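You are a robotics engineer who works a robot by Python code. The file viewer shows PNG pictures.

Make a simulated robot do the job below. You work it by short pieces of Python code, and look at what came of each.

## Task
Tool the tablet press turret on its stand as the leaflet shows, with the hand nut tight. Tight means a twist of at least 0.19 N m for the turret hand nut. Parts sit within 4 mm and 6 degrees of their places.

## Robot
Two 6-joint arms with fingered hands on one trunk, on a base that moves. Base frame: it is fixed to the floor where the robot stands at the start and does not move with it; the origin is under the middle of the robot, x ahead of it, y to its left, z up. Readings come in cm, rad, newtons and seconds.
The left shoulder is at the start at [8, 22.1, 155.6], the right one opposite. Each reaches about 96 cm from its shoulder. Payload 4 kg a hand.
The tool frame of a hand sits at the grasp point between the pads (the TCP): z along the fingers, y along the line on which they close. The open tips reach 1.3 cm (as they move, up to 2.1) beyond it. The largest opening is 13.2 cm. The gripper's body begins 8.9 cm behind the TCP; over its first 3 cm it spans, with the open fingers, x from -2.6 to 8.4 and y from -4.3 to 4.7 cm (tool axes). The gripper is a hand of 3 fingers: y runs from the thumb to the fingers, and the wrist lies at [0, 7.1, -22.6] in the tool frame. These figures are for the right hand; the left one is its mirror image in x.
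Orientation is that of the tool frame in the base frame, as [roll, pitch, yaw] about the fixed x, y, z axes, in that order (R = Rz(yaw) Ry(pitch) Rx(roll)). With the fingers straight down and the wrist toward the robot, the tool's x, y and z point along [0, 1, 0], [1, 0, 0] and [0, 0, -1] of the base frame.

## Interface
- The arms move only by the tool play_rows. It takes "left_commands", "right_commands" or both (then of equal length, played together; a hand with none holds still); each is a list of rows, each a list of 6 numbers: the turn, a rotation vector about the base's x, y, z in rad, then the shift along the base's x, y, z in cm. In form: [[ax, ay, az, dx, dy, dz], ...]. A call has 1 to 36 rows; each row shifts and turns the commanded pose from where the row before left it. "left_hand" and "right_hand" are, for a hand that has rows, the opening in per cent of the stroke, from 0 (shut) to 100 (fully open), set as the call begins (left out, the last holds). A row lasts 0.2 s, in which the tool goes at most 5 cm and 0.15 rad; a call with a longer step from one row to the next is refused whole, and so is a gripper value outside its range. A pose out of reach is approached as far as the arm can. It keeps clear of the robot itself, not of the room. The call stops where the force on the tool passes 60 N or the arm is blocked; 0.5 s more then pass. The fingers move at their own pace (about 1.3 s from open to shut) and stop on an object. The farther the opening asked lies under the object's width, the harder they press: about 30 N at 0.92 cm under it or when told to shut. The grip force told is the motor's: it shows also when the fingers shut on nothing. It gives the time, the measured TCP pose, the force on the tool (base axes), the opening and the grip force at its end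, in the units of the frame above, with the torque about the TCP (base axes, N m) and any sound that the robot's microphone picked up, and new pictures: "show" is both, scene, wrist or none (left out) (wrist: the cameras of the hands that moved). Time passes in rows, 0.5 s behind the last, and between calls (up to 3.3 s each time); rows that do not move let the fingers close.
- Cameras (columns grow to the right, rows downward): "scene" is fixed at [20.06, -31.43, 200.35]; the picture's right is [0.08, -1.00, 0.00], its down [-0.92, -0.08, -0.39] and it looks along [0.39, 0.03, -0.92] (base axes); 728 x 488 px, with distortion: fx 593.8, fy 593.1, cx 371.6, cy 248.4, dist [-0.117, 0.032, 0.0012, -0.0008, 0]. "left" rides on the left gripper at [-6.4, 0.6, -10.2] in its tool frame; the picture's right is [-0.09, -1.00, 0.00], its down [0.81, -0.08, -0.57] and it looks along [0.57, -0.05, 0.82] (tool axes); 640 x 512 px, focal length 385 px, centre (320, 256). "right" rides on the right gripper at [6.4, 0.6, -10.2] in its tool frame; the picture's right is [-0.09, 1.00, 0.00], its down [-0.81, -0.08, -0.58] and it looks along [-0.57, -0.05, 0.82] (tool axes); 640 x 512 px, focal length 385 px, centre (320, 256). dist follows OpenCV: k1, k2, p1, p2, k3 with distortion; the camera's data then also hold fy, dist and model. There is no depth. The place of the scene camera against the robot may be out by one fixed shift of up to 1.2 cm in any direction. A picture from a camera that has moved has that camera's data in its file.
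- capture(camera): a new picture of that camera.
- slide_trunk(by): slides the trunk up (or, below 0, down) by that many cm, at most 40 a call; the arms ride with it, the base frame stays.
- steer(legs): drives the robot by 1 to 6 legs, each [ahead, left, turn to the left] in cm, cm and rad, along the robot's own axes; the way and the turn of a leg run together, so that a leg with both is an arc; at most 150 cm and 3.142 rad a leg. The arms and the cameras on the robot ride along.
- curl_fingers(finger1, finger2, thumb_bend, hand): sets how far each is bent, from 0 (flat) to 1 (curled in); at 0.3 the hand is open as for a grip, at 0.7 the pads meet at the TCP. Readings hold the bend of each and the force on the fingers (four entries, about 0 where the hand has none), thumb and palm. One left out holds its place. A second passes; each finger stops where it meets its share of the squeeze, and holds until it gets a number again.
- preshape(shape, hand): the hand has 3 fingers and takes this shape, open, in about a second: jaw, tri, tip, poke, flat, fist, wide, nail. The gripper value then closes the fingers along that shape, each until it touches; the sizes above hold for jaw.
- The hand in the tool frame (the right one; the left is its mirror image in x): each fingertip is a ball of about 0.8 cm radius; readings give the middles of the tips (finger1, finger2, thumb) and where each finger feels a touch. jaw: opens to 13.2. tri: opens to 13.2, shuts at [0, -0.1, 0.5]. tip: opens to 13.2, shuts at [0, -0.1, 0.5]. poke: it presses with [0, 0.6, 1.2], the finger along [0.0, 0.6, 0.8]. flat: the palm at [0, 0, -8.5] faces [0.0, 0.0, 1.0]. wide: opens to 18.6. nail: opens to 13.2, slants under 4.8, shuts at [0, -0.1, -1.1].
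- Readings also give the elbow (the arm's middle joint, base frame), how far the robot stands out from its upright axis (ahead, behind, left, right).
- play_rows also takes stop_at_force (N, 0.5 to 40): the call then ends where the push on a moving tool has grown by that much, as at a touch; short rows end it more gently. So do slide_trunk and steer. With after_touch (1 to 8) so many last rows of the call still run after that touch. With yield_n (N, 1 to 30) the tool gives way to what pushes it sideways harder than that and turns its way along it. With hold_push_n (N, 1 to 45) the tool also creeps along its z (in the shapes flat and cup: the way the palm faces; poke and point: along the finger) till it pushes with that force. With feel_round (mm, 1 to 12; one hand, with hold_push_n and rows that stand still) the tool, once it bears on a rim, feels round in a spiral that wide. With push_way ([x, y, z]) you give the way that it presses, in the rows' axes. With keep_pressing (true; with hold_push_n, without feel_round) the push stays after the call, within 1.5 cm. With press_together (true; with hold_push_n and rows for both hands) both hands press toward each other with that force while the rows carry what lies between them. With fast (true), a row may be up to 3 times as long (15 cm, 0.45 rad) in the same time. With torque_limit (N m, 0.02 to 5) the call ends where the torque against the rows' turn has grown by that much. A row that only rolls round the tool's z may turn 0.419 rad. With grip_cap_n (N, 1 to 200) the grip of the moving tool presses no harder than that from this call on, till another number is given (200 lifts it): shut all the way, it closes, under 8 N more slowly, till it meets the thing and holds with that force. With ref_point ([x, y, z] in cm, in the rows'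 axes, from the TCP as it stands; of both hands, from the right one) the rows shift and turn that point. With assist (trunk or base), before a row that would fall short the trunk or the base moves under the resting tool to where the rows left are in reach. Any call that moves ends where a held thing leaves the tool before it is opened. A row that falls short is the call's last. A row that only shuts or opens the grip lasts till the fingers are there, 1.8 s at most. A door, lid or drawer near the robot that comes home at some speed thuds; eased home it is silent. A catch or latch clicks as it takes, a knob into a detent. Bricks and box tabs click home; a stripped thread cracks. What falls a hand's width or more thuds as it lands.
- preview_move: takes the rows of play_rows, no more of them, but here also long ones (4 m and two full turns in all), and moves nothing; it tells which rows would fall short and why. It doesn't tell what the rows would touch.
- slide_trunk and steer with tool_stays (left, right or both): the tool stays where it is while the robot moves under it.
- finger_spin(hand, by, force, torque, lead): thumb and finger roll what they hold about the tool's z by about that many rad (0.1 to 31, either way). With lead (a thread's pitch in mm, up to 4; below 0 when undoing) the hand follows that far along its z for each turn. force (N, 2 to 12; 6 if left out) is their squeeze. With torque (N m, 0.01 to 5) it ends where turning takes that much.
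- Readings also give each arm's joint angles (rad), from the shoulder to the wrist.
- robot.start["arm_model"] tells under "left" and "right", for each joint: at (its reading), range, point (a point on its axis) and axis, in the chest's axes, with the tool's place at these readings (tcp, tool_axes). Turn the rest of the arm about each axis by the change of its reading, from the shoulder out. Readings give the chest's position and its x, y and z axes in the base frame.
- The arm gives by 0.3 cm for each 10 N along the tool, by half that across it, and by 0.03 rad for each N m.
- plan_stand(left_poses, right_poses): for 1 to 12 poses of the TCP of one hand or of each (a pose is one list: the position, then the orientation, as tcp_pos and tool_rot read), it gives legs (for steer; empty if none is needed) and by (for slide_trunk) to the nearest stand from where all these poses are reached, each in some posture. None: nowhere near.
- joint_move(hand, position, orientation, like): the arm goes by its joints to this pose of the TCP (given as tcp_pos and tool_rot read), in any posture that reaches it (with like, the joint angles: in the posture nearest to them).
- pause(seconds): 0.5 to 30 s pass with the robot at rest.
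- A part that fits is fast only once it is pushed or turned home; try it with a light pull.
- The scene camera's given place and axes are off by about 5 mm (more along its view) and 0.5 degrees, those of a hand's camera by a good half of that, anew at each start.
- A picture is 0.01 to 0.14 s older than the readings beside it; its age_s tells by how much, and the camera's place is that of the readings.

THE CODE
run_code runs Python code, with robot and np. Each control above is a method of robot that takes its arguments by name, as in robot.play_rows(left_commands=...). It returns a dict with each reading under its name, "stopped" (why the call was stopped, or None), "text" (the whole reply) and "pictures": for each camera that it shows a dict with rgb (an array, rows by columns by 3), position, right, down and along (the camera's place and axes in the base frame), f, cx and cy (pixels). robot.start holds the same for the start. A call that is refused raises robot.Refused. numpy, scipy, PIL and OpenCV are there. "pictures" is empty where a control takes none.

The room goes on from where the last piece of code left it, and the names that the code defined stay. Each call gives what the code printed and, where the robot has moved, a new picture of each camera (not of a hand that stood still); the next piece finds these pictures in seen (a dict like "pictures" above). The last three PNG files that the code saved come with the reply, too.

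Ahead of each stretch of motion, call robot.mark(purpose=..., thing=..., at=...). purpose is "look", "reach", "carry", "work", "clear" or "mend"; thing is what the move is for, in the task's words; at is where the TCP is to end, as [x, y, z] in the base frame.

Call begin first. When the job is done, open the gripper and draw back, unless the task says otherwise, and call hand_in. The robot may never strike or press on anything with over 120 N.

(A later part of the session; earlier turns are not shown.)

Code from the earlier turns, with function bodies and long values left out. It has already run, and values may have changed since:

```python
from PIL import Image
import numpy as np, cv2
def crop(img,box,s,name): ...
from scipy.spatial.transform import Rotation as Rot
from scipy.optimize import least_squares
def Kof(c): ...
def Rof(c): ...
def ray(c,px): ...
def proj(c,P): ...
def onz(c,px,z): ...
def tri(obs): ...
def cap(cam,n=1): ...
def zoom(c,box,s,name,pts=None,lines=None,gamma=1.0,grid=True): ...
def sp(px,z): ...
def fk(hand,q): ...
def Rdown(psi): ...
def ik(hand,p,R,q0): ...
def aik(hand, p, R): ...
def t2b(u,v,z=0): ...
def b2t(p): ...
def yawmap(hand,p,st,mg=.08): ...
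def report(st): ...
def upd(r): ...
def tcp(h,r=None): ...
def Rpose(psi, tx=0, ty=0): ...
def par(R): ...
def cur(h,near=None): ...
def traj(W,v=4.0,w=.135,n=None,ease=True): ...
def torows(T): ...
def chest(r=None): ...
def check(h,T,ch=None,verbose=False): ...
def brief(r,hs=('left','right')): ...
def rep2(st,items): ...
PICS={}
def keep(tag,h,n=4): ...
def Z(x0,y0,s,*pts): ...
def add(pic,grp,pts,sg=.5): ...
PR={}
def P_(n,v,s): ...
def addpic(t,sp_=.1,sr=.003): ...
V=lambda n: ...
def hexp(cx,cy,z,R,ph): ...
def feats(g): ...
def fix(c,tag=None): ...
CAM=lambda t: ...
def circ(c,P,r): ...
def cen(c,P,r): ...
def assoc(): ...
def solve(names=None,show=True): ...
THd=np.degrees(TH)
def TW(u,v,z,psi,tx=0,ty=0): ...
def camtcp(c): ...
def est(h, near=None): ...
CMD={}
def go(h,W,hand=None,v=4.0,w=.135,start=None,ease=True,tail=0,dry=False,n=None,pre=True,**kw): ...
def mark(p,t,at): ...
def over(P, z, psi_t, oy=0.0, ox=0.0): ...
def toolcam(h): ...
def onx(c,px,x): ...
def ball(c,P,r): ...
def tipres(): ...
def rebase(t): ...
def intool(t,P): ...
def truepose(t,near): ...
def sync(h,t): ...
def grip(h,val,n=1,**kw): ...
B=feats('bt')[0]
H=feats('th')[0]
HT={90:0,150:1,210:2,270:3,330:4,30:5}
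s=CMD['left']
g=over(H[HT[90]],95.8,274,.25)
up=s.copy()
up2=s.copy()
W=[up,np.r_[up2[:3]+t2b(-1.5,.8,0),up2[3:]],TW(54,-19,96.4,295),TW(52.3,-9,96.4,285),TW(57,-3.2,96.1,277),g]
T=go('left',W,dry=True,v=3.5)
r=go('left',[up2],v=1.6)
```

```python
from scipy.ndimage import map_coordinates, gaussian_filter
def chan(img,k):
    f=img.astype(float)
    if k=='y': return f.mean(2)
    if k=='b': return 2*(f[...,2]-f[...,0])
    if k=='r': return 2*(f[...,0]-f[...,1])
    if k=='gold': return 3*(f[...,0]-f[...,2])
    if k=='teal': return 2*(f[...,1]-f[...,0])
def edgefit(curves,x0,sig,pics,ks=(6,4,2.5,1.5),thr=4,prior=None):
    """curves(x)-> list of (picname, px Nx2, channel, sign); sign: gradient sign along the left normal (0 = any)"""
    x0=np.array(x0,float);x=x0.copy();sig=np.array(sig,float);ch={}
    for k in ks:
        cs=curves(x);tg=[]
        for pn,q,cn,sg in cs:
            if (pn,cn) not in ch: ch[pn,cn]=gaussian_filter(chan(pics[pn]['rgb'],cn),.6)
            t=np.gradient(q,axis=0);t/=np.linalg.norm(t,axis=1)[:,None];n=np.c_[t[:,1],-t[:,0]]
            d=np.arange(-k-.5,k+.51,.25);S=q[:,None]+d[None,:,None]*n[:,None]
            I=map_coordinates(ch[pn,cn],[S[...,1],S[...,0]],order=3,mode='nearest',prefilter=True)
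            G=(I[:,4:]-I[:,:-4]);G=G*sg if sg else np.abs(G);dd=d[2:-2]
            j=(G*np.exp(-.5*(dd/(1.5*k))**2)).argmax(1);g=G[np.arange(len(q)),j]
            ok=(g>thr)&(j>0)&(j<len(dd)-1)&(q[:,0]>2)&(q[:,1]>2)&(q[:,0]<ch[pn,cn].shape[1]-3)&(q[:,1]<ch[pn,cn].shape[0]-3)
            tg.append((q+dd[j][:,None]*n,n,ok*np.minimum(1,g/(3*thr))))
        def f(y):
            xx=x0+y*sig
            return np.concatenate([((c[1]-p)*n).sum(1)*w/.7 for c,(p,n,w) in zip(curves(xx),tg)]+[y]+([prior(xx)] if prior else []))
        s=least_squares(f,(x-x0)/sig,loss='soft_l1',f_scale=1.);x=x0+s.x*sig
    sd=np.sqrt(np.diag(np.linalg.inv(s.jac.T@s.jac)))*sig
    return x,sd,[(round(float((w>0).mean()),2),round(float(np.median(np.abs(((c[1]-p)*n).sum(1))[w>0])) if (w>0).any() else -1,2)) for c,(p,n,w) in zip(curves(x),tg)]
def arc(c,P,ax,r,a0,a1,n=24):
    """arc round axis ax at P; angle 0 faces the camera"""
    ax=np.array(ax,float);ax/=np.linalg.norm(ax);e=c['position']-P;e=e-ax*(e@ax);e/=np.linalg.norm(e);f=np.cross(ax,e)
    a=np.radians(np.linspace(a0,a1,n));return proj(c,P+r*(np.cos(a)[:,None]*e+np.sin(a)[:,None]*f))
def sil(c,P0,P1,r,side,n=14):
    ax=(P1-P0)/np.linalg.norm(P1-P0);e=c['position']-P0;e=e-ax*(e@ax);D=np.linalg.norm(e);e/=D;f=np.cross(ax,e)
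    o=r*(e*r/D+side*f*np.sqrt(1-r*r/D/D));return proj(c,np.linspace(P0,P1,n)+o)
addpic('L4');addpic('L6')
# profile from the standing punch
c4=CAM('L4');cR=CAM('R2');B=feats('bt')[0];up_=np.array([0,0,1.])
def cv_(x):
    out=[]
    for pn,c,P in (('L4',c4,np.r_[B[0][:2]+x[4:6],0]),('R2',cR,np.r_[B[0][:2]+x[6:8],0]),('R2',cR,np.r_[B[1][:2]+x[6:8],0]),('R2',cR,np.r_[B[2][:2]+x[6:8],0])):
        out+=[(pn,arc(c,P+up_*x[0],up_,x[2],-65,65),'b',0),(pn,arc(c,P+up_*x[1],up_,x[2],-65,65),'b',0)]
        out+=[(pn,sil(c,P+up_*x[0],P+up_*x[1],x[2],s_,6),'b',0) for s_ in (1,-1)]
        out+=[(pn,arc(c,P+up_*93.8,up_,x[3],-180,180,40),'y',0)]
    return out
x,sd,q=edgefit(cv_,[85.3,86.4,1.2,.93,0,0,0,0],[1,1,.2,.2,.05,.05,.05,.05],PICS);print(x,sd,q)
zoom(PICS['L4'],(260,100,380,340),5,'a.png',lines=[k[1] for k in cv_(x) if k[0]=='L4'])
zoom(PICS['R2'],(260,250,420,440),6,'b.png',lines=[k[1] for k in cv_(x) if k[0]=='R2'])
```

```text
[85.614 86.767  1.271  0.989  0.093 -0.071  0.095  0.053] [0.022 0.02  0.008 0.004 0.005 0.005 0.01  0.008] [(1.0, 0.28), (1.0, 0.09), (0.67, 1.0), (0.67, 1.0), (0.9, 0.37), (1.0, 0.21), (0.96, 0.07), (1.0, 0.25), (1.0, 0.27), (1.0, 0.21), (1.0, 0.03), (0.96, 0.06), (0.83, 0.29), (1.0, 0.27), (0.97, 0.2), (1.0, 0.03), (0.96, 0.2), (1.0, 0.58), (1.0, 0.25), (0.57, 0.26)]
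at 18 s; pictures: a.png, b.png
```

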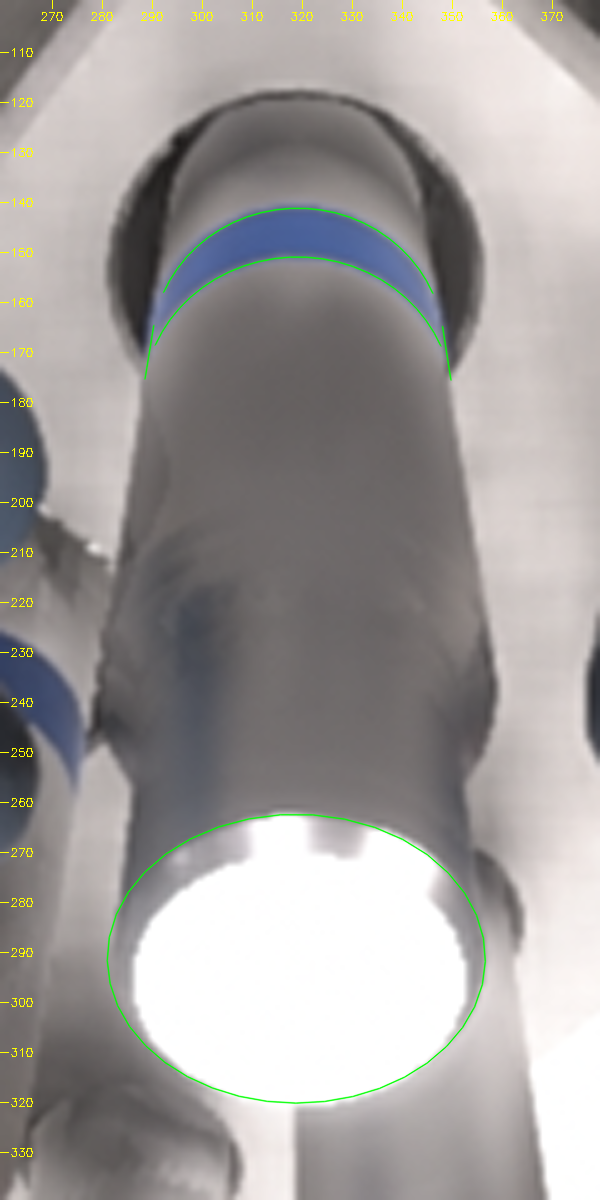

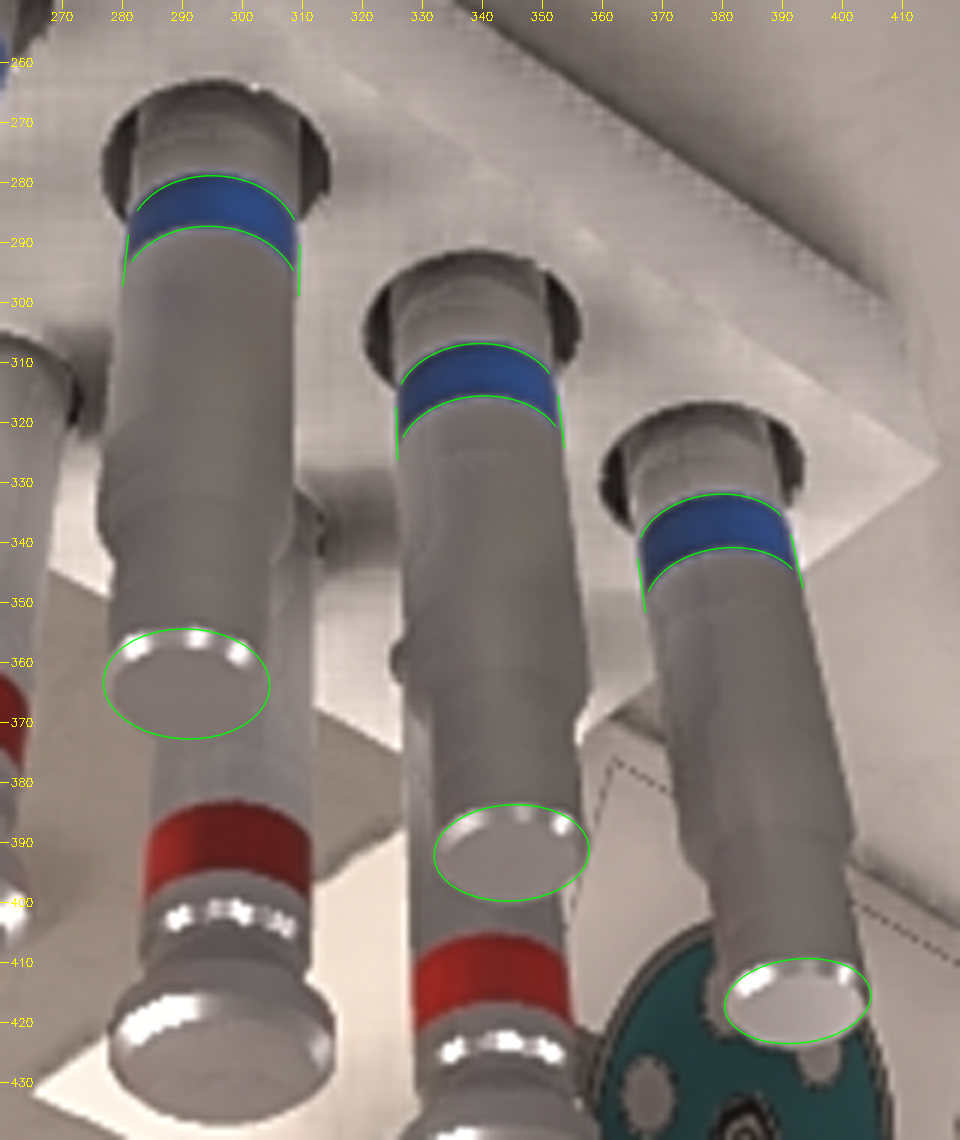

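```python
addpic('R6')
def blue_curves(c,pn,top,ax,hs=12.0,hr=1.55,full=True):
    # top: centre of the top ring; ax: unit vector from top toward the head
    o=[(pn,arc(c,top+ax*8.19,-ax,1.24,-65,65),'b',0),(pn,arc(c,top+ax*7.03,-ax,1.24,-65,65),'b',0),(pn,arc(c,top+ax*hs,-ax,hr,-85,85),'y',0)]
    if full: o+=[(pn,arc(c,top,-ax,.99,-60,60,16),'y',0),(pn,arc(c,top+ax*-.06,-ax,.92,120,240,16),'y',0)]
    return o
cT=toolcam('left');p6=truepose('L6',292);R6=Rpose(*p6[3:]);cR=CAM('R6')
def unpack(x):
    ax=np.array([x[3],x[4],1.]);ax/=np.linalg.norm(ax);return np.array(x[:3]),ax
def cv_(x):
    top,ax=unpack(x)
    return blue_curves(cT,'L6',top,ax,x[5],x[6])+blue_curves(cR,'R6',p6[:3]+R6@top+x[7:10],R6@ax,x[5],x[6],False)
x,sd,q=edgefit(cv_,[0,.4,-2.6,0,-.04,12.1,1.55,.1,.05,0],[.2,.3,.2,.03,.05,.5,.1,.1,.1,.1],PICS);print(x,sd,q)
zoom(PICS['L6'],(260,80,380,340),5,'a.png',lines=[k[1] for k in cv_(x) if k[0]=='L6'])
zoom(PICS['R6'],(340,300,420,420),8,'b.png',lines=[k[1] for k in cv_(x) if k[0]=='R6'])
top,ax=unpack(x);print('head in tool',top+ax*x[5])
```

```text
[ 0.072  0.283 -2.582 -0.009 -0.031 11.569  1.712  0.049  0.1   -0.064] [0.023 0.008 0.028 0.002 0.001 0.049 0.018 0.076 0.063 0.075] [(1.0, 0.14), (1.0, 0.17), (0.71, 0.88), (0.94, 0.24), (0.81, 0.22), (1.0, 0.21), (1.0, 0.03), (0.62, 0.66)]
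head in tool [-0.03  -0.072  8.981]
at 18 s; pictures: a.png, b.png
```

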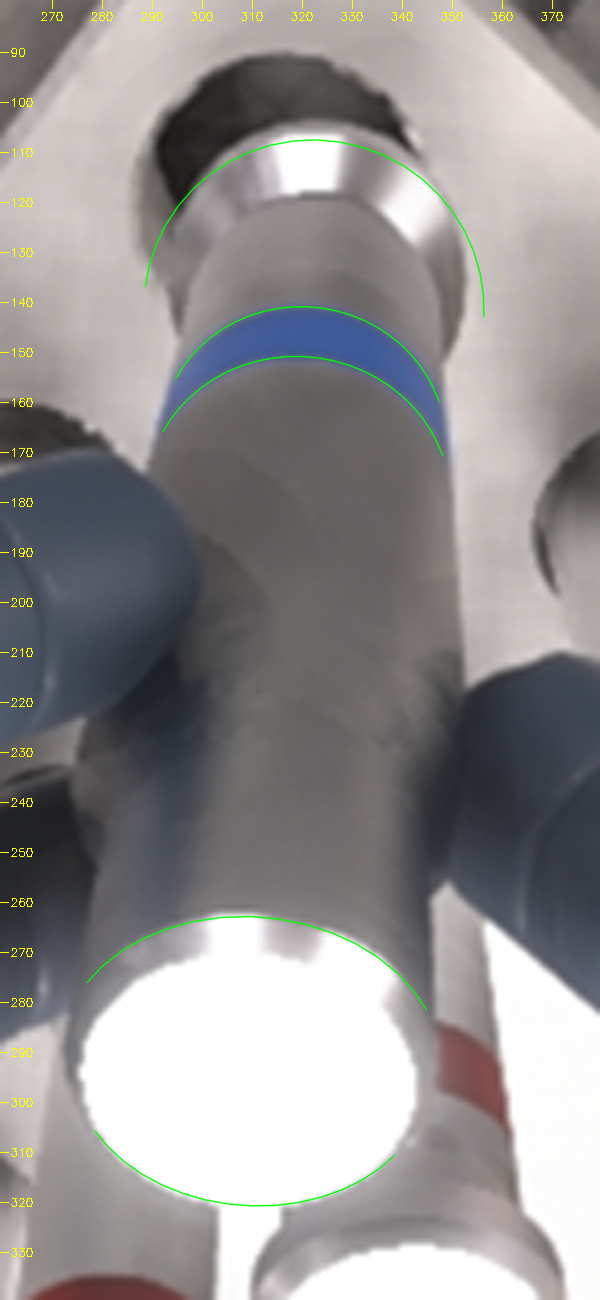

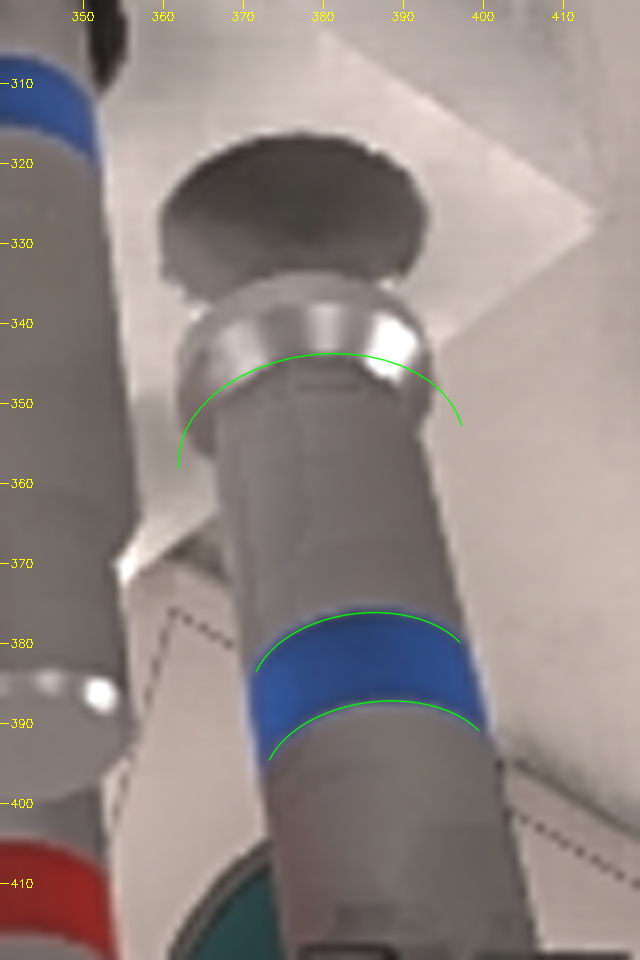

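```python
x,sd,q=edgefit(cv_,[0.05,.3,-2.6,0,-.035,12.75,1.57,.05,.1,0],[.2,.3,.2,.03,.05,.3,.05,.1,.1,.1],PICS,ks=(3,2,1.5));print(x,sd,q)
zoom(PICS['L6'],(260,80,380,180),8,'a.png',lines=[k[1] for k in cv_(x) if k[0]=='L6'])
zoom(PICS['R6'],(340,300,420,420),8,'b.png',lines=[k[1] for k in cv_(x) if k[0]=='R6'])
top,ax=unpack(x);print('head in tool',top+ax*x[5],'pose',p6)
# turret hole size
c=CAM('L2');c1=CAM('R1');H=feats('th')[0]
def ch_(x): return [(pn,arc(cc,H[i]+np.r_[x[j:j+2],x[1]],up_,x[0],-180,180,48),'y',0) for pn,cc,j,ii in (('L2',c,2,(0,1,2,5)),('R1',c1,4,(0,1,2,3,4))) for i in ii]
xh,sd,q=edgefit(ch_,[1.62,-.1,0,0,0,0],[.1,.1,.03,.03,.03,.03],PICS,ks=(3,2,1.5));print(xh,sd,q)
zoom(PICS['R1'],(160,245,330,370),7,'c.png',lines=[k[1] for k in ch_(xh) if k[0]=='R1'])
```

```text
[ 0.038  0.285 -2.621 -0.005 -0.031 13.041  1.549  0.009  0.049 -0.06 ] [0.02  0.008 0.025 0.002 0.001 0.041 0.013 0.072 0.059 0.072] [(1.0, 0.22), (1.0, 0.03), (0.88, 0.29), (0.94, 0.15), (0.88, 0.21), (1.0, 0.09), (1.0, 0.06), (0.88, 0.15)]
head in tool [-0.024 -0.117 10.414] pose [ 59.199 -44.823  96.294 292.237  -0.121  -0.223]
[ 1.625 -0.16  -0.038  0.057 -0.035 -0.075] [0.004 0.027 0.01  0.02  0.023 0.012] [(0.96, 0.17), (0.92, 0.12), (0.92, 0.2), (0.9, 0.16), (0.98, 0.23), (0.94, 0.17), (1.0, 0.15), (1.0, 0.13), (1.0, 0.19)]
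at 18 s; pictures: a.png, b.png, c.png
```

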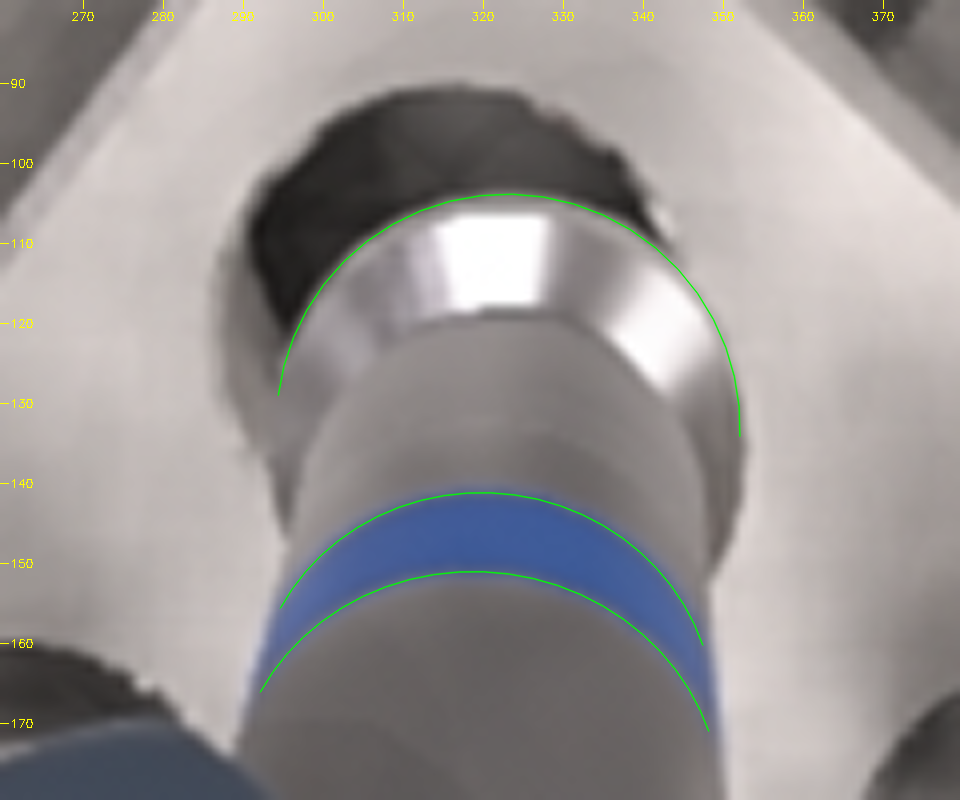

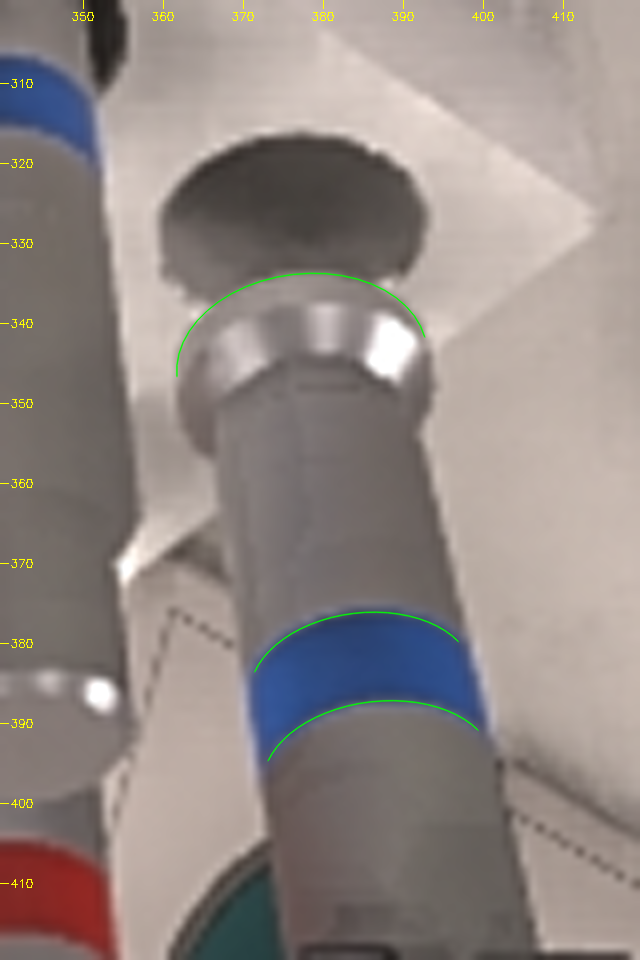

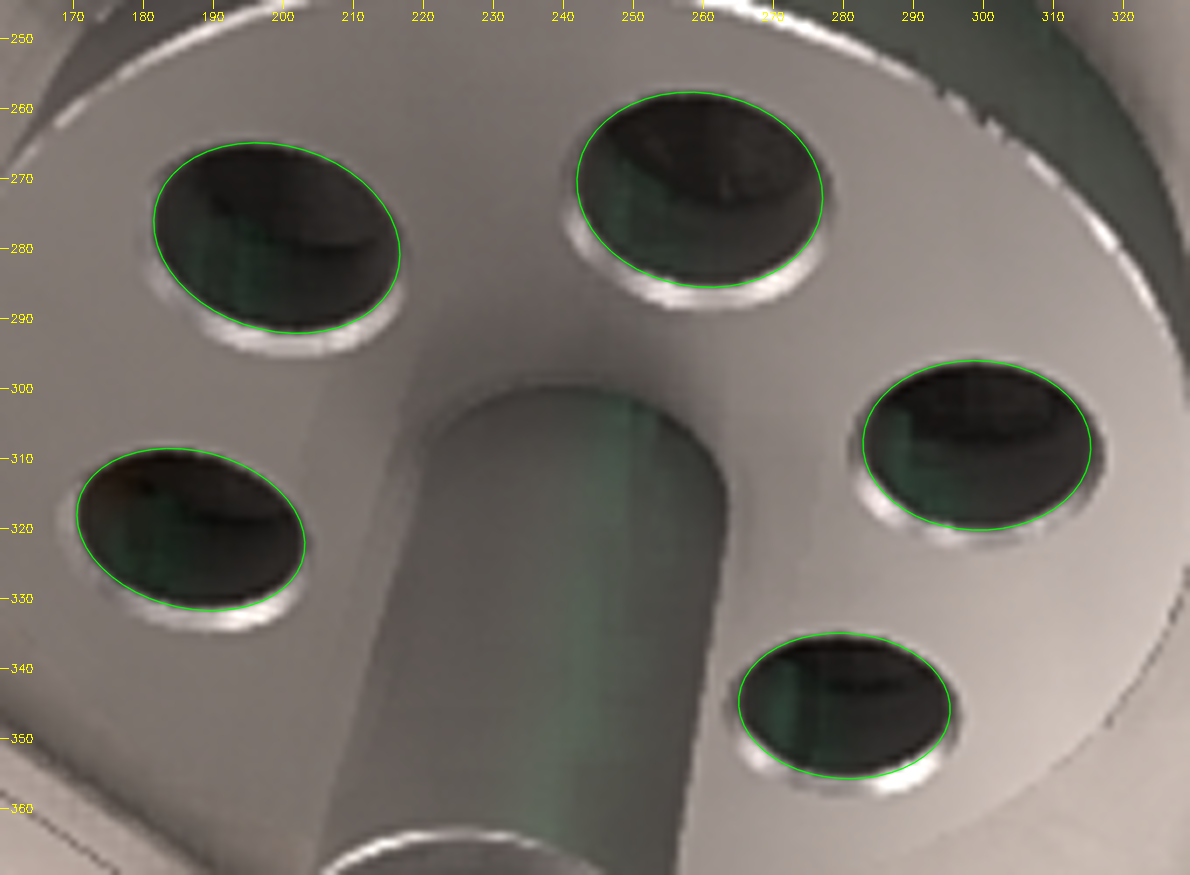

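```python
def placepose(pt,ax,P,psi_t):
    # TCP pose that puts the tool point pt at P with the tool vector ax straight down
    R0=Rpose(psi_t+THd);a=R0@ax;k=np.cross(a,[0,0,-1.]);R=Rot.from_rotvec(k).as_matrix()@R0
    pr=par(R);pr[0]+=360*np.round((psi_t+THd-pr[0])/360)
    return np.r_[np.array(P)-R@pt,pr]
head=top+ax*13.04
g=placepose(head,ax,np.r_[H[0][:2],85.6],274);print(g)
CMD['left'][:3]+=np.array([.05,.02,.09]);CMD['left'][4:]+=[-.1,-.2]
mark('carry','blue punch 1',g)
r=go('left',[TW(55,-20,96.4,296),TW(52.5,-9,96.4,285),TW(57,-3.3,96.2,277,g[4],g[5]),g],v=3.8)
keep('L7','left');rebase('L7');addpic('L7')
c=CAM('L7');zoom(PICS['L7'],(160,40,480,340),4,'a.png',lines=[circ(c,P-[0,0,.16],1.625) for P in H]+[circ(c,V('tur')[:3],9)])
```

```text
[ 59.968 -18.615  96.011 261.2    -0.      1.787]
13 rows; margin 0.27 joint 6 row 12/13, max dq 0.23, min elbow 1.08
t 21.6 stopped None chest [12.24, -21.02, 155.62]
left [ 60.12 -18.68  96.02] par [-98.61   0.01   2.  ] F [-0.3, 0.1, -5.5] M [-0.01, -0.03, -0.01] open 1.71 grip 24.7 q [-0.291, -0.129, 0.0, 1.84, -0.246, -1.089, -2.731]
  cmd [ 59.97 -18.61  96.01 261.2   -0.     1.79] est-cmd [-0.02 -0.02  0.06  0.17  0.07  0.26]
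   ["left joints allow a turn about the tool's z of: [0.175, -1.571]"]
at 22 s; pictures: scene, left, a.png
```

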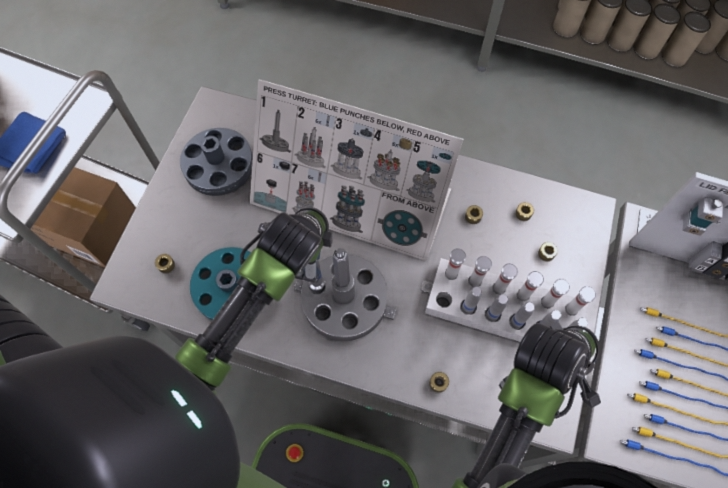

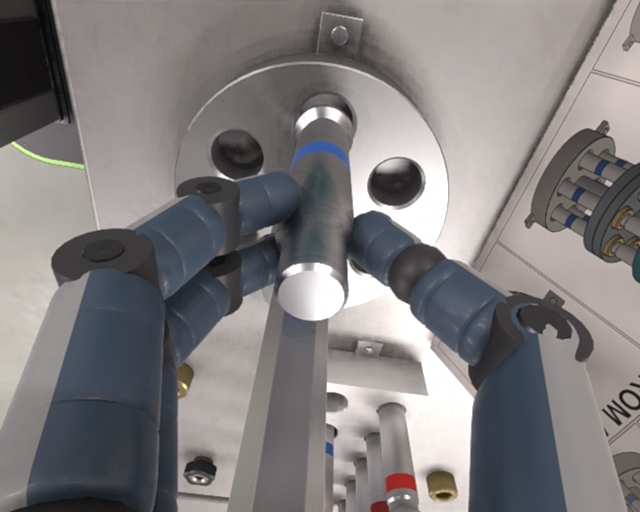

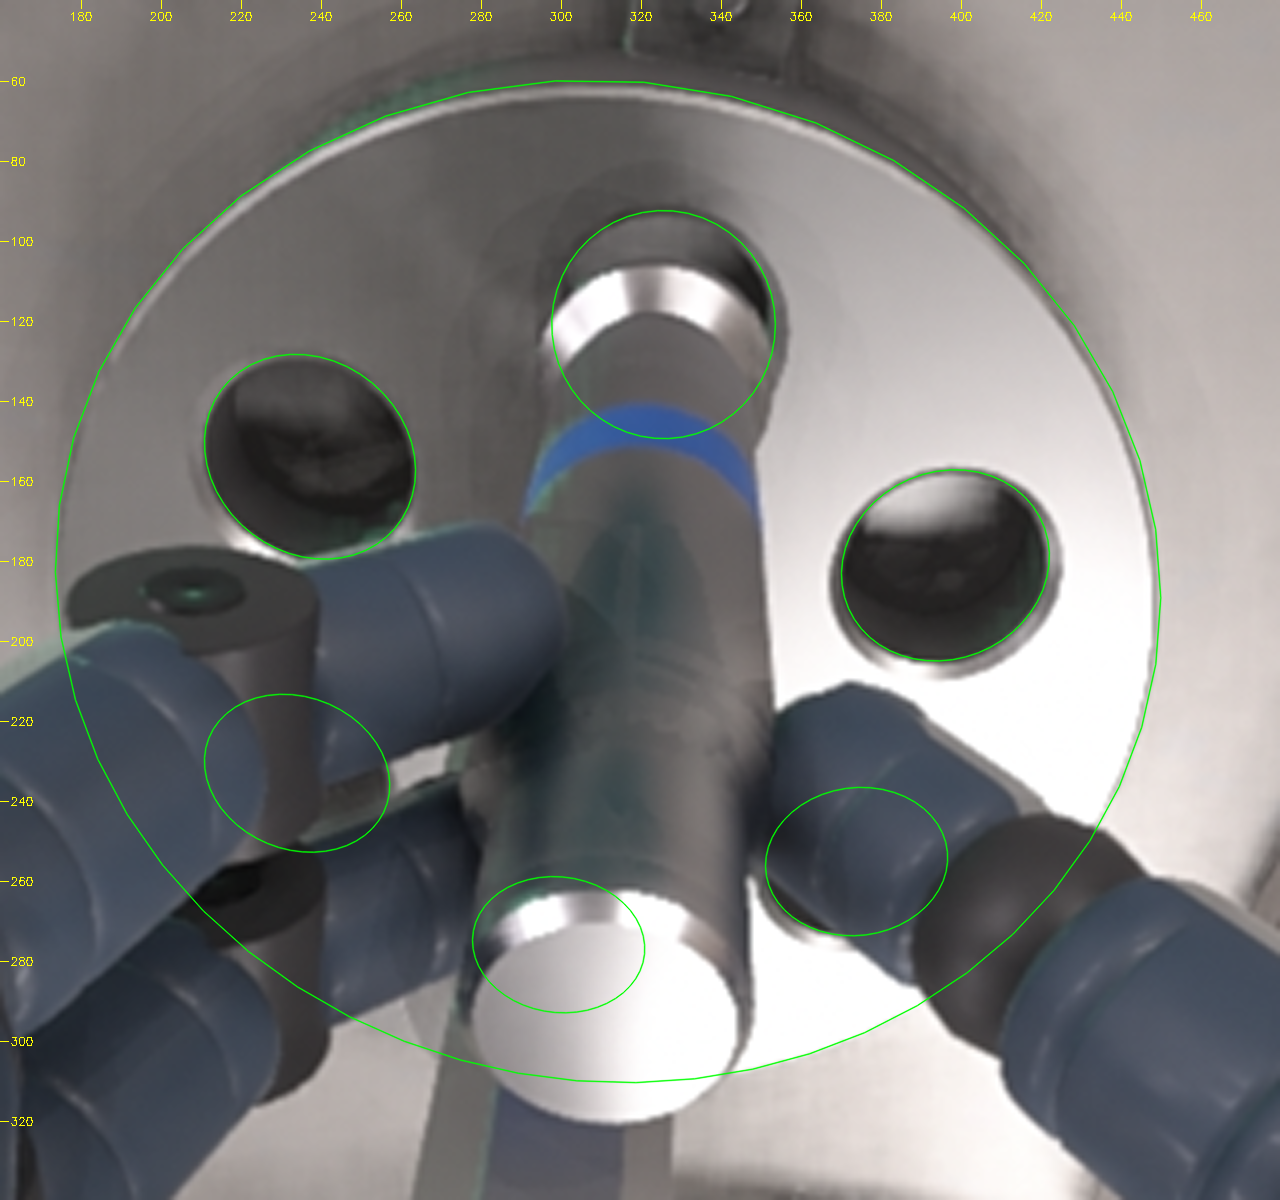

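```python
def holdfit(h,pn,x0=(0,.28,-2.62,0,-.02),show=False):
    cT=toolcam(h)
    def cv(x):
        top,ax=unpack(x);return blue_curves(cT,pn,top,ax,13.04,1.55)
    x,sd,q=edgefit(lambda x:[k for i,k in enumerate(cv(x)) if i!=2],x0,[.2,.3,.15,.03,.05],PICS,ks=(7,4,2))
    x,sd,q=edgefit(cv,x,[.1,.1,.1,.01,.01],PICS,ks=(2,1.5));top,ax=unpack(x)
    print('held',x,q,'head',top+ax*13.04)
    return top,ax,[k[1] for k in cv(x)]
def locate(pn,items,sz=.08,ks=(4,2.5,1.5)):
    """items: (centre, radius, a0, a1, channel); fits the picture's position offset"""
    if 'p_'+pn not in PR: addpic(pn)
    c0=CAM(pn)
    def cv(x):
        c=dict(c0);c['position']=c0['position']+x
        return [(pn,arc(c,np.array(P),up_,r,a0,a1,max(8,int(abs(a1-a0)/8))),cn,0) for P,r,a0,a1,cn in items]
    x,sd,q=edgefit(cv,[0,0,0],[.2,.2,sz],PICS,ks=ks);V('p_'+pn)[:3]+=x;print('locate',x,q)
    return [k[1] for k in cv(x)]
dz=np.array([0,0,.16])
L=locate('L7',[(H[1]-dz,1.625,-120,120,'y'),(H[5]-dz,1.625,-180,180,'y'),(H[0]-dz,1.625,-60,60,'y')])
top,ax,L2_=holdfit('left','L7');zoom(PICS['L7'],(190,70,440,330),4,'a.png',lines=L+L2_)
sync('left','L7');head=top+ax*13.04
s=CMD['left'];print('head now',s[:3]+Rpose(*s[3:])@head,'hole',H[0])
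def down(h,zs,pt,ax,P,psi_t,hand=None,**kw):
    # rows that put the held point over P at the listed heights
    T=np.array([CMD[h]]+[placepose(pt,ax,[P[0],P[1],z],psi_t) for z in zs]);T[1:,3]+=360*np.round((T[0,3]-T[1,3])/360)
    print(check(h,T));a={h+'_commands':torows(T)}
    if hand is not None: a[h+'_hand']=hand
    r=upd(robot.play_rows(**a,**kw));brief(r,(h,));e=est(h,T[-1][3]);CMD[h]=T[-1].copy() if not r['stopped'] else e
    print('  est-cmd',(e-T[-1]).round(2),'point at',e[:3]+Rpose(*e[3:])@pt)
    ex=[l for l in r['text'].split('\n') if not any(l.startswith(k) for k in ('left_','right_','clock','trunk','robot x','stands','chest','left joints','right joints'))]
    if ex: print('  ',ex)
    return r
g=placepose(head,ax,np.r_[H[0][:2],80.8],274);mark('carry','blue punch 1',g)
r=down('left',[85.1,84.6,84.2,83.8,83.4,83,82.5,82,81.7,81.45,81.2,81,80.8,80.6,80.4],head,ax,H[0],274,stop_at_force=5)
keep('L8','left');rebase('L8')
```

```text
locate [0.033 0.065 0.048] [(1.0, 0.18), (0.78, 0.25), (0.93, 0.15)]
held [ 0.066  0.257 -2.555 -0.007 -0.031] [(1.0, 0.26), (1.0, 0.12), (0.54, 0.18), (0.88, 0.25), (1.0, 0.24)] head [-0.022 -0.144 10.479]
sync [0.01 0.04 0.11 0.17 0.07 0.26]
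head now [ 59.75  -18.561  85.64 ] hole [ 59.762 -18.609  83.607]
margin 0.28 joint 6 row 1/15, max dq 0.02, min elbow 1.68
t 24.5 stopped stopped in row 12 (left hand): the force on the tool changed by as much as was asked; the commanded pose now lies on the row's line, as far along as the tool got chest [12.25, -21.03, 155.62]
left [ 60.13 -18.62  92.01] par [-99.13  -0.31   1.71] F [-0.7, 0.4, -2.3] M [0.02, 0.05, -0.03] open 1.71 grip 25.1 q [-0.288, -0.133, 0.0, 1.724, -0.255, -0.963, -2.709]
  est-cmd [ 0.11 -0.06  1.18 -0.32 -0.22 -0.2 ] point at [ 59.907 -18.715  81.584]
   ["stopped in row 12 (left hand): the force on the tool changed by as much as was asked; the commanded pose now lies on the row's line, as far along as the tool got"]
at 25 s; pictures: scene, left, a.png
```

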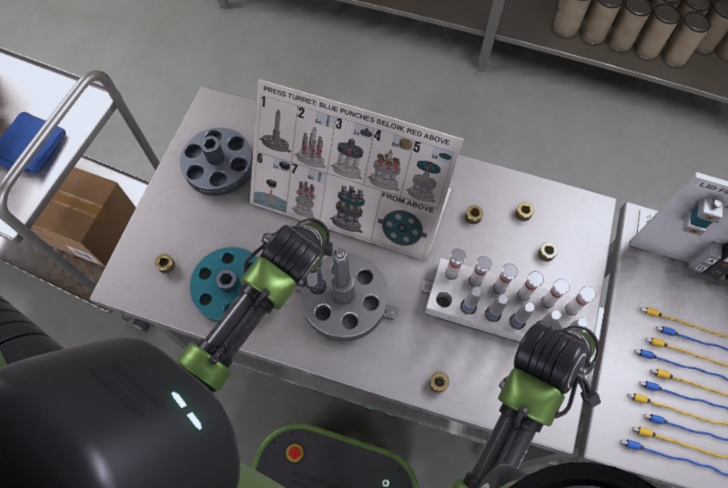

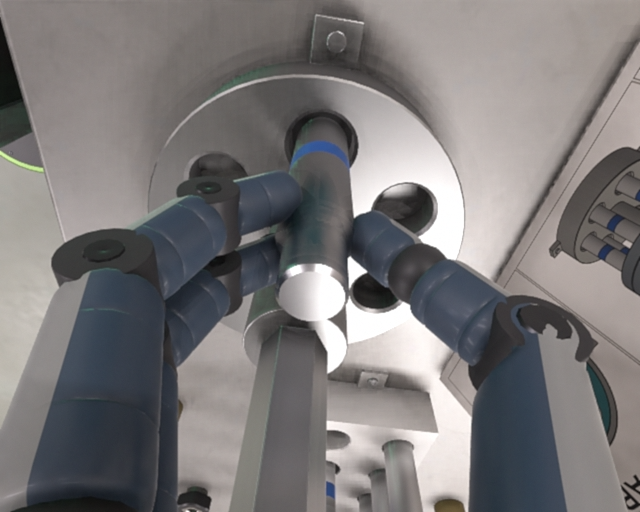

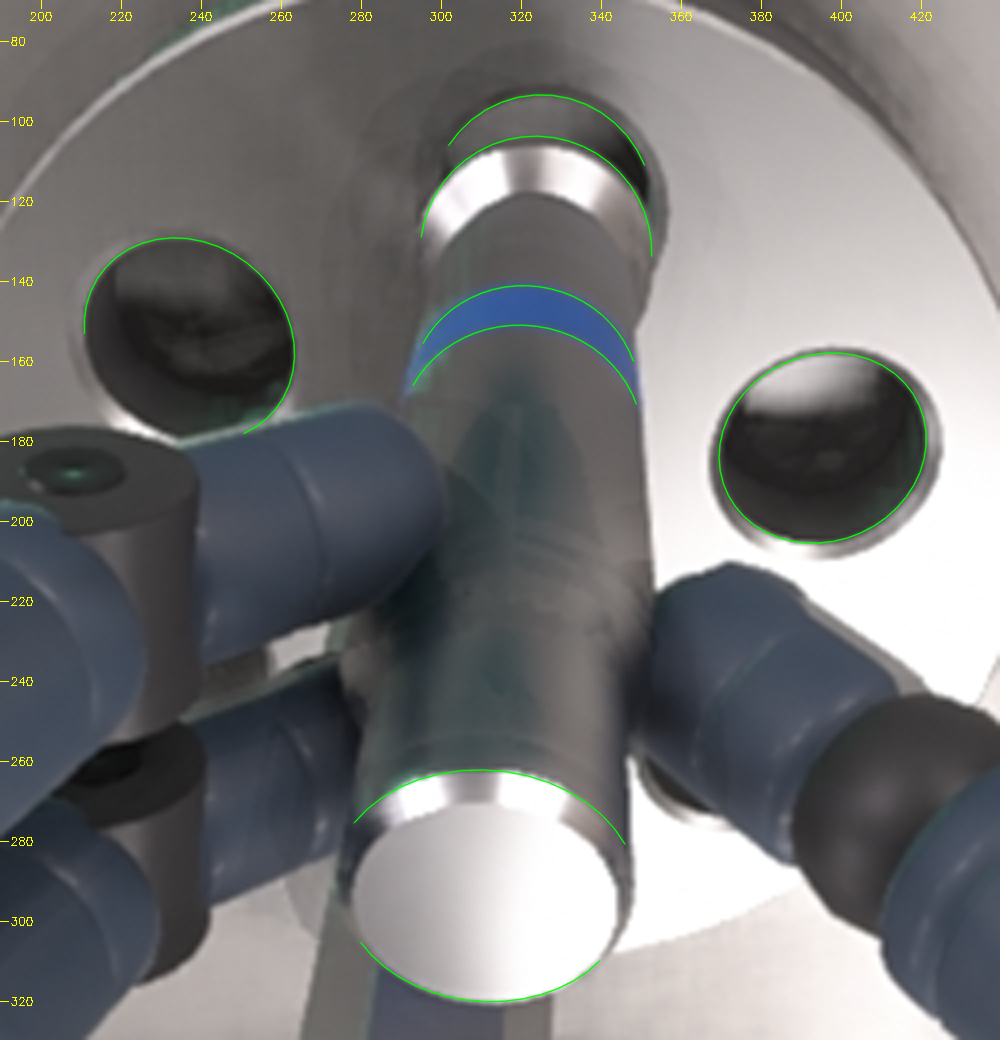

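```python
def segs(h,S,start=None):
    s=np.array(CMD[h] if start is None else start,float).copy();T=[s[None]]
    for W,v in S:
        W=[np.array(list(x)+[0]*(6-len(x)),float) for x in W]
        k=360*np.round((s[3]-W[0][3])/360)
        for x in W: x[3]+=k
        t=traj([s]+W,v);T.append(t[1:]);s=t[-1]
    return np.concatenate(T)
def extra(r):
    ex=[l for l in r['text'].split('\n') if not any(l.startswith(k) for k in ('left_','right_','clock','trunk','robot x','stands','chest','left joints','right joints'))]
    if ex: print('  ',ex)
def run(TT,hands={},dry=False,**kw):
    n=max(len(T) for T in TT.values());a={}
    for h,T in TT.items():
        print(h,len(T)-1,'rows;',check(h,T));a[h+'_commands']=torows(T)+[[0.]*6]*(n-len(T))
    pv=robot.preview_move(**a)['text']
    if dry or not pv.startswith('every row'):
        print('PREVIEW',pv.split('\nleft fingertips')[0].split('\nright fingertips')[0])
        if dry: return
        raise RuntimeError('not in reach')
    for h,v in hands.items(): a[h+'_hand']=v
    r=upd(robot.play_rows(**a,**kw));brief(r,list(TT))
    for h,T in TT.items():
        e=est(h,T[-1][3]);CMD[h]=T[-1].copy() if not r['stopped'] else e;print('  ',h,'cmd',T[-1].round(2),'est-cmd',(e-T[-1]).round(2))
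    extra(r);return r
def snap(t,h,n=4): keep(t,h,n);rebase(t);addpic(t);return PICS[t]
def tshow(T): print(np.array([np.r_[b2t(t[:3]),t[3]-THd] for t in T]).round(1))
def rel(s,du=0,dv=0,dz=0,dpsi=0,level=False):
    s=np.array(s,float).copy();s[:3]+=t2b(du,dv,dz);s[3]+=dpsi
    if level: s[4:]=0
    return s
mark('clear','blue punch 1',rel(CMD['left'],0,.5,5.5))
grip('left',28)
s=CMD['left'];B=feats('bt')[0]
g=over(B[1],91.15,305,.25)
T=segs('left',[([rel(s,0,.3,3.5),rel(s,-1,1.5,5.6),TW(56.5,-3,98,277),TW(52.5,-10,98,285),TW(56,-23,98,297),over(B[1],97,305,.25)],4.2),([g],2.0)])
tshow(T)
mark('reach','blue punch 2',g)
r=run({'left':T})
snap('L9','left');top,ax,L=holdfit('left','L9')
zoom(PICS['L9'],(220,90,420,340),4,'a.png',lines=L)
```

```text
t 25.7 stopped None chest [12.12, -20.97, 155.52]
left [ 60.07 -18.68  91.86] par [-99.13  -0.31   1.65] F [0.0, 0.2, 0.5] M [0.01, 0.04, -0.02] open 3.74 grip 0.0 q [-0.288, -0.133, 0.0, 1.721, -0.257, -0.96, -2.707]
  tips [[-1.19, 2.73, 0.53], [1.2, 2.58, 0.42], [-0.03, -2.69, 0.45]] ff [0.0, 0.0, 0.1, 0.1, 0.0, 0.0]
[[ 62.7  -4.9  92.1 273.7]
 [ 62.7  -4.8  94.1 273.7]
 [ 61.8  -3.5  97.6 273.7]
 [ 57.9  -2.9  98.  275.8]
 [ 54.4  -4.5  98.  279.3]
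 [ 52.6  -8.1  98.  283. ]
 [ 53.  -12.   98.  287.2]
 [ 54.  -15.9  98.  291.1]
 [ 55.1 -19.8  98.  294.6]
 [ 56.2 -23.7  98.  297.5]
 [ 58.2 -27.2  97.9 299.9]
 [ 60.8 -30.2  97.7 302. ]
 [ 63.8 -32.9  97.4 303.6]
 [ 66.4 -34.8  97.1 304.6]
 [ 67.7 -35.8  97.  305. ]
 [ 67.7 -35.8  96.2 305. ]
 [ 67.7 -35.8  94.6 305. ]
 [ 67.7 -35.8  93.  305. ]
 [ 67.7 -35.8  91.8 305. ]
 [ 67.7 -35.8  91.2 305. ]]
left 19 rows; margin 0.22 joint 6 row 2/19, max dq 0.22, min elbow 0.41
t 30.5 stopped None chest [12.29, -21.16, 155.49]
left [ 57.87 -49.93  91.19] par [-67.55   0.17   0.03] F [0.6, 0.1, 0.8] M [-0.02, 0.01, 0.0] open 3.75 grip 0.2 q [-0.871, 0.703, 0.0, 0.506, -0.745, -1.243, -1.396]
   left cmd [ 58.07 -49.87  91.15 292.2    0.     0.  ] est-cmd [-0.25 -0.07  0.02  0.23  0.22  0.03]
held [ 0.027  0.004 -2.686  0.001  0.004] [(1.0, 0.0), (1.0, 0.01), (0.08, 0.87), (0.94, 0.2), (0.94, 0.25)] head [ 0.044  0.05  10.354]
at 31 s; pictures: scene, left, a.png
```

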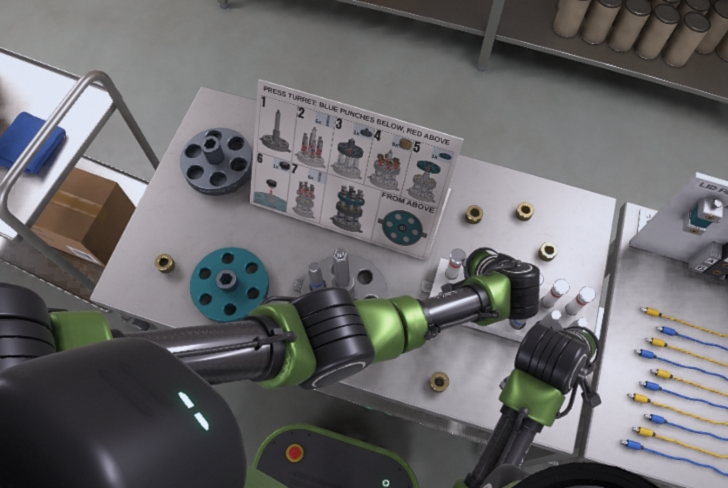

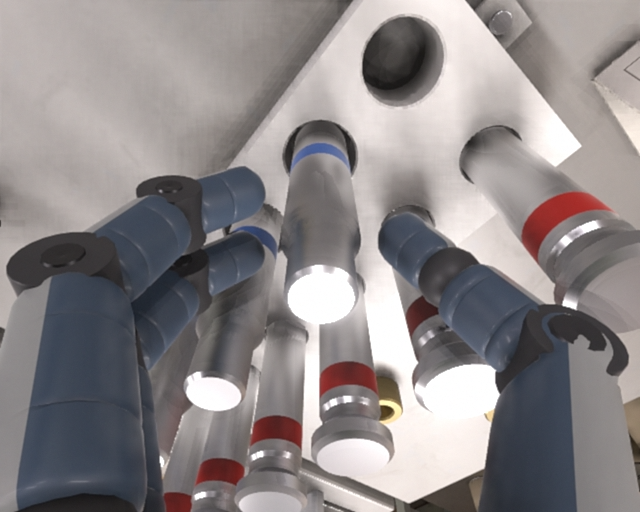

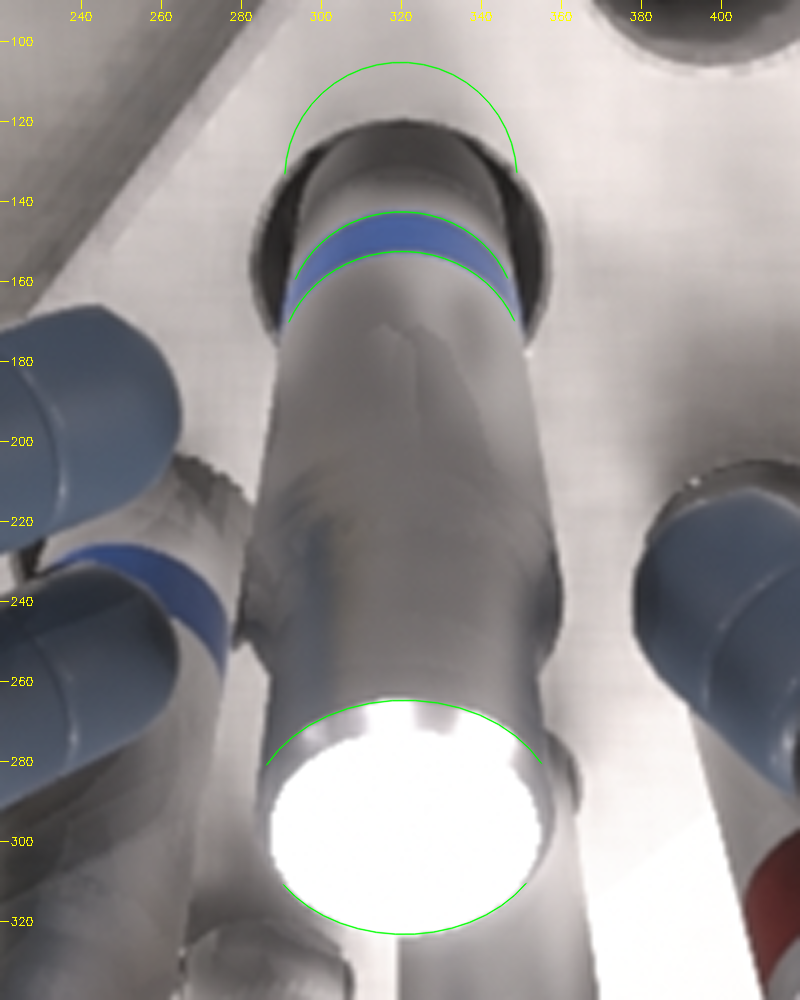

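```python
def shiftgrip(h,dtool,val=0,cap=25,n=3):
    R=Rpose(*CMD[h][3:]);d=R@np.array(dtool,float);CMD[h][:3]+=d
    r=upd(robot.play_rows(**{h+'_commands':[[0,0,0,*map(float,d)]]+[[0.]*6]*n,h+'_hand':val},grip_cap_n=cap));brief(r,(h,))
    print('  tips',r[h+'_fingertips'],'ff',r[h+'_finger forces']);extra(r);return r
CMD['left'][:3]+=[-.22,-.06,0]
r=shiftgrip('left',[0,-.2,0])
ok=1.5<r['left_opening']<2.2 and min(np.array(r['left_finger forces'])[[0,1,4]])>4
if ok:
    s=CMD['left'];head0=np.array([0,-.05,10.4]);ax0=np.array([0,-.02,1.])
    g=placepose(head0,ax0,np.r_[H[1][:2],85.5],333)
    mark('carry','blue punch 2',g)
    T=segs('left',[([rel(s,0,0,5.1)],2.0),([TW(57,-26,96.4,312),TW(51.8,-14,96.4,324),TW(53.3,-7.5,96.2,331),g],3.8)])
    r=run({'left':T});snap('L10','left')
    L=locate('L10',[(H[2]-dz,1.625,-100,100,'y'),(H[1]-dz,1.625,-60,60,'y'),(V('tur')[:3]-[0,0,.1],8.93,-60,60,'y')][:2])
    top,ax,L2_=holdfit('left','L10');zoom(PICS['L10'],(170,50,470,330),4,'a.png',lines=L+L2_)
```

```text
t 32.8 stopped None chest [12.3, -21.3, 155.48]
left [ 58.15 -49.77  91.12] par [-67.55   0.12   0.15] F [-0.4, -0.2, -2.0] M [-0.01, 0.03, 0.02] open 1.81 grip 24.1 q [-0.866, 0.693, 0.0, 0.525, -0.742, -1.244, -1.407]
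  tips [[-1.19, 1.48, 0.54], [1.26, 1.62, 0.51], [0.06, -1.71, 0.36]] ff [8.1, 9.1, 0.0, 0.0, 15.3, 0.0]
left 16 rows; margin 0.22 joint 5 row 12/16, max dq 0.19, min elbow 0.49
t 37.4 stopped None chest [12.16, -20.96, 155.57]
left [ 54.5  -20.27  96.  ] par [-39.42  -1.05   0.94] F [0.2, 0.1, -5.6] M [0.04, -0.04, -0.01] open 1.86 grip 25.2 q [-0.531, -0.082, 0.0, 1.787, -0.682, -1.716, -1.607]
   left cmd [ 54.33 -20.22  95.9  320.2   -0.88   0.73] est-cmd [ 0.13 -0.02  0.07  0.29 -0.1   0.29]
locate [0.124 0.044 0.043] [(0.84, 0.52), (0.93, 0.43)]
held [ 0.101  0.269 -2.758 -0.008 -0.031] [(1.0, 0.26), (1.0, 0.19), (0.67, 0.25), (0.94, 0.18), (1.0, 0.25)] head [-0.008 -0.132 10.276]
at 37 s; pictures: scene, left, a.png
```

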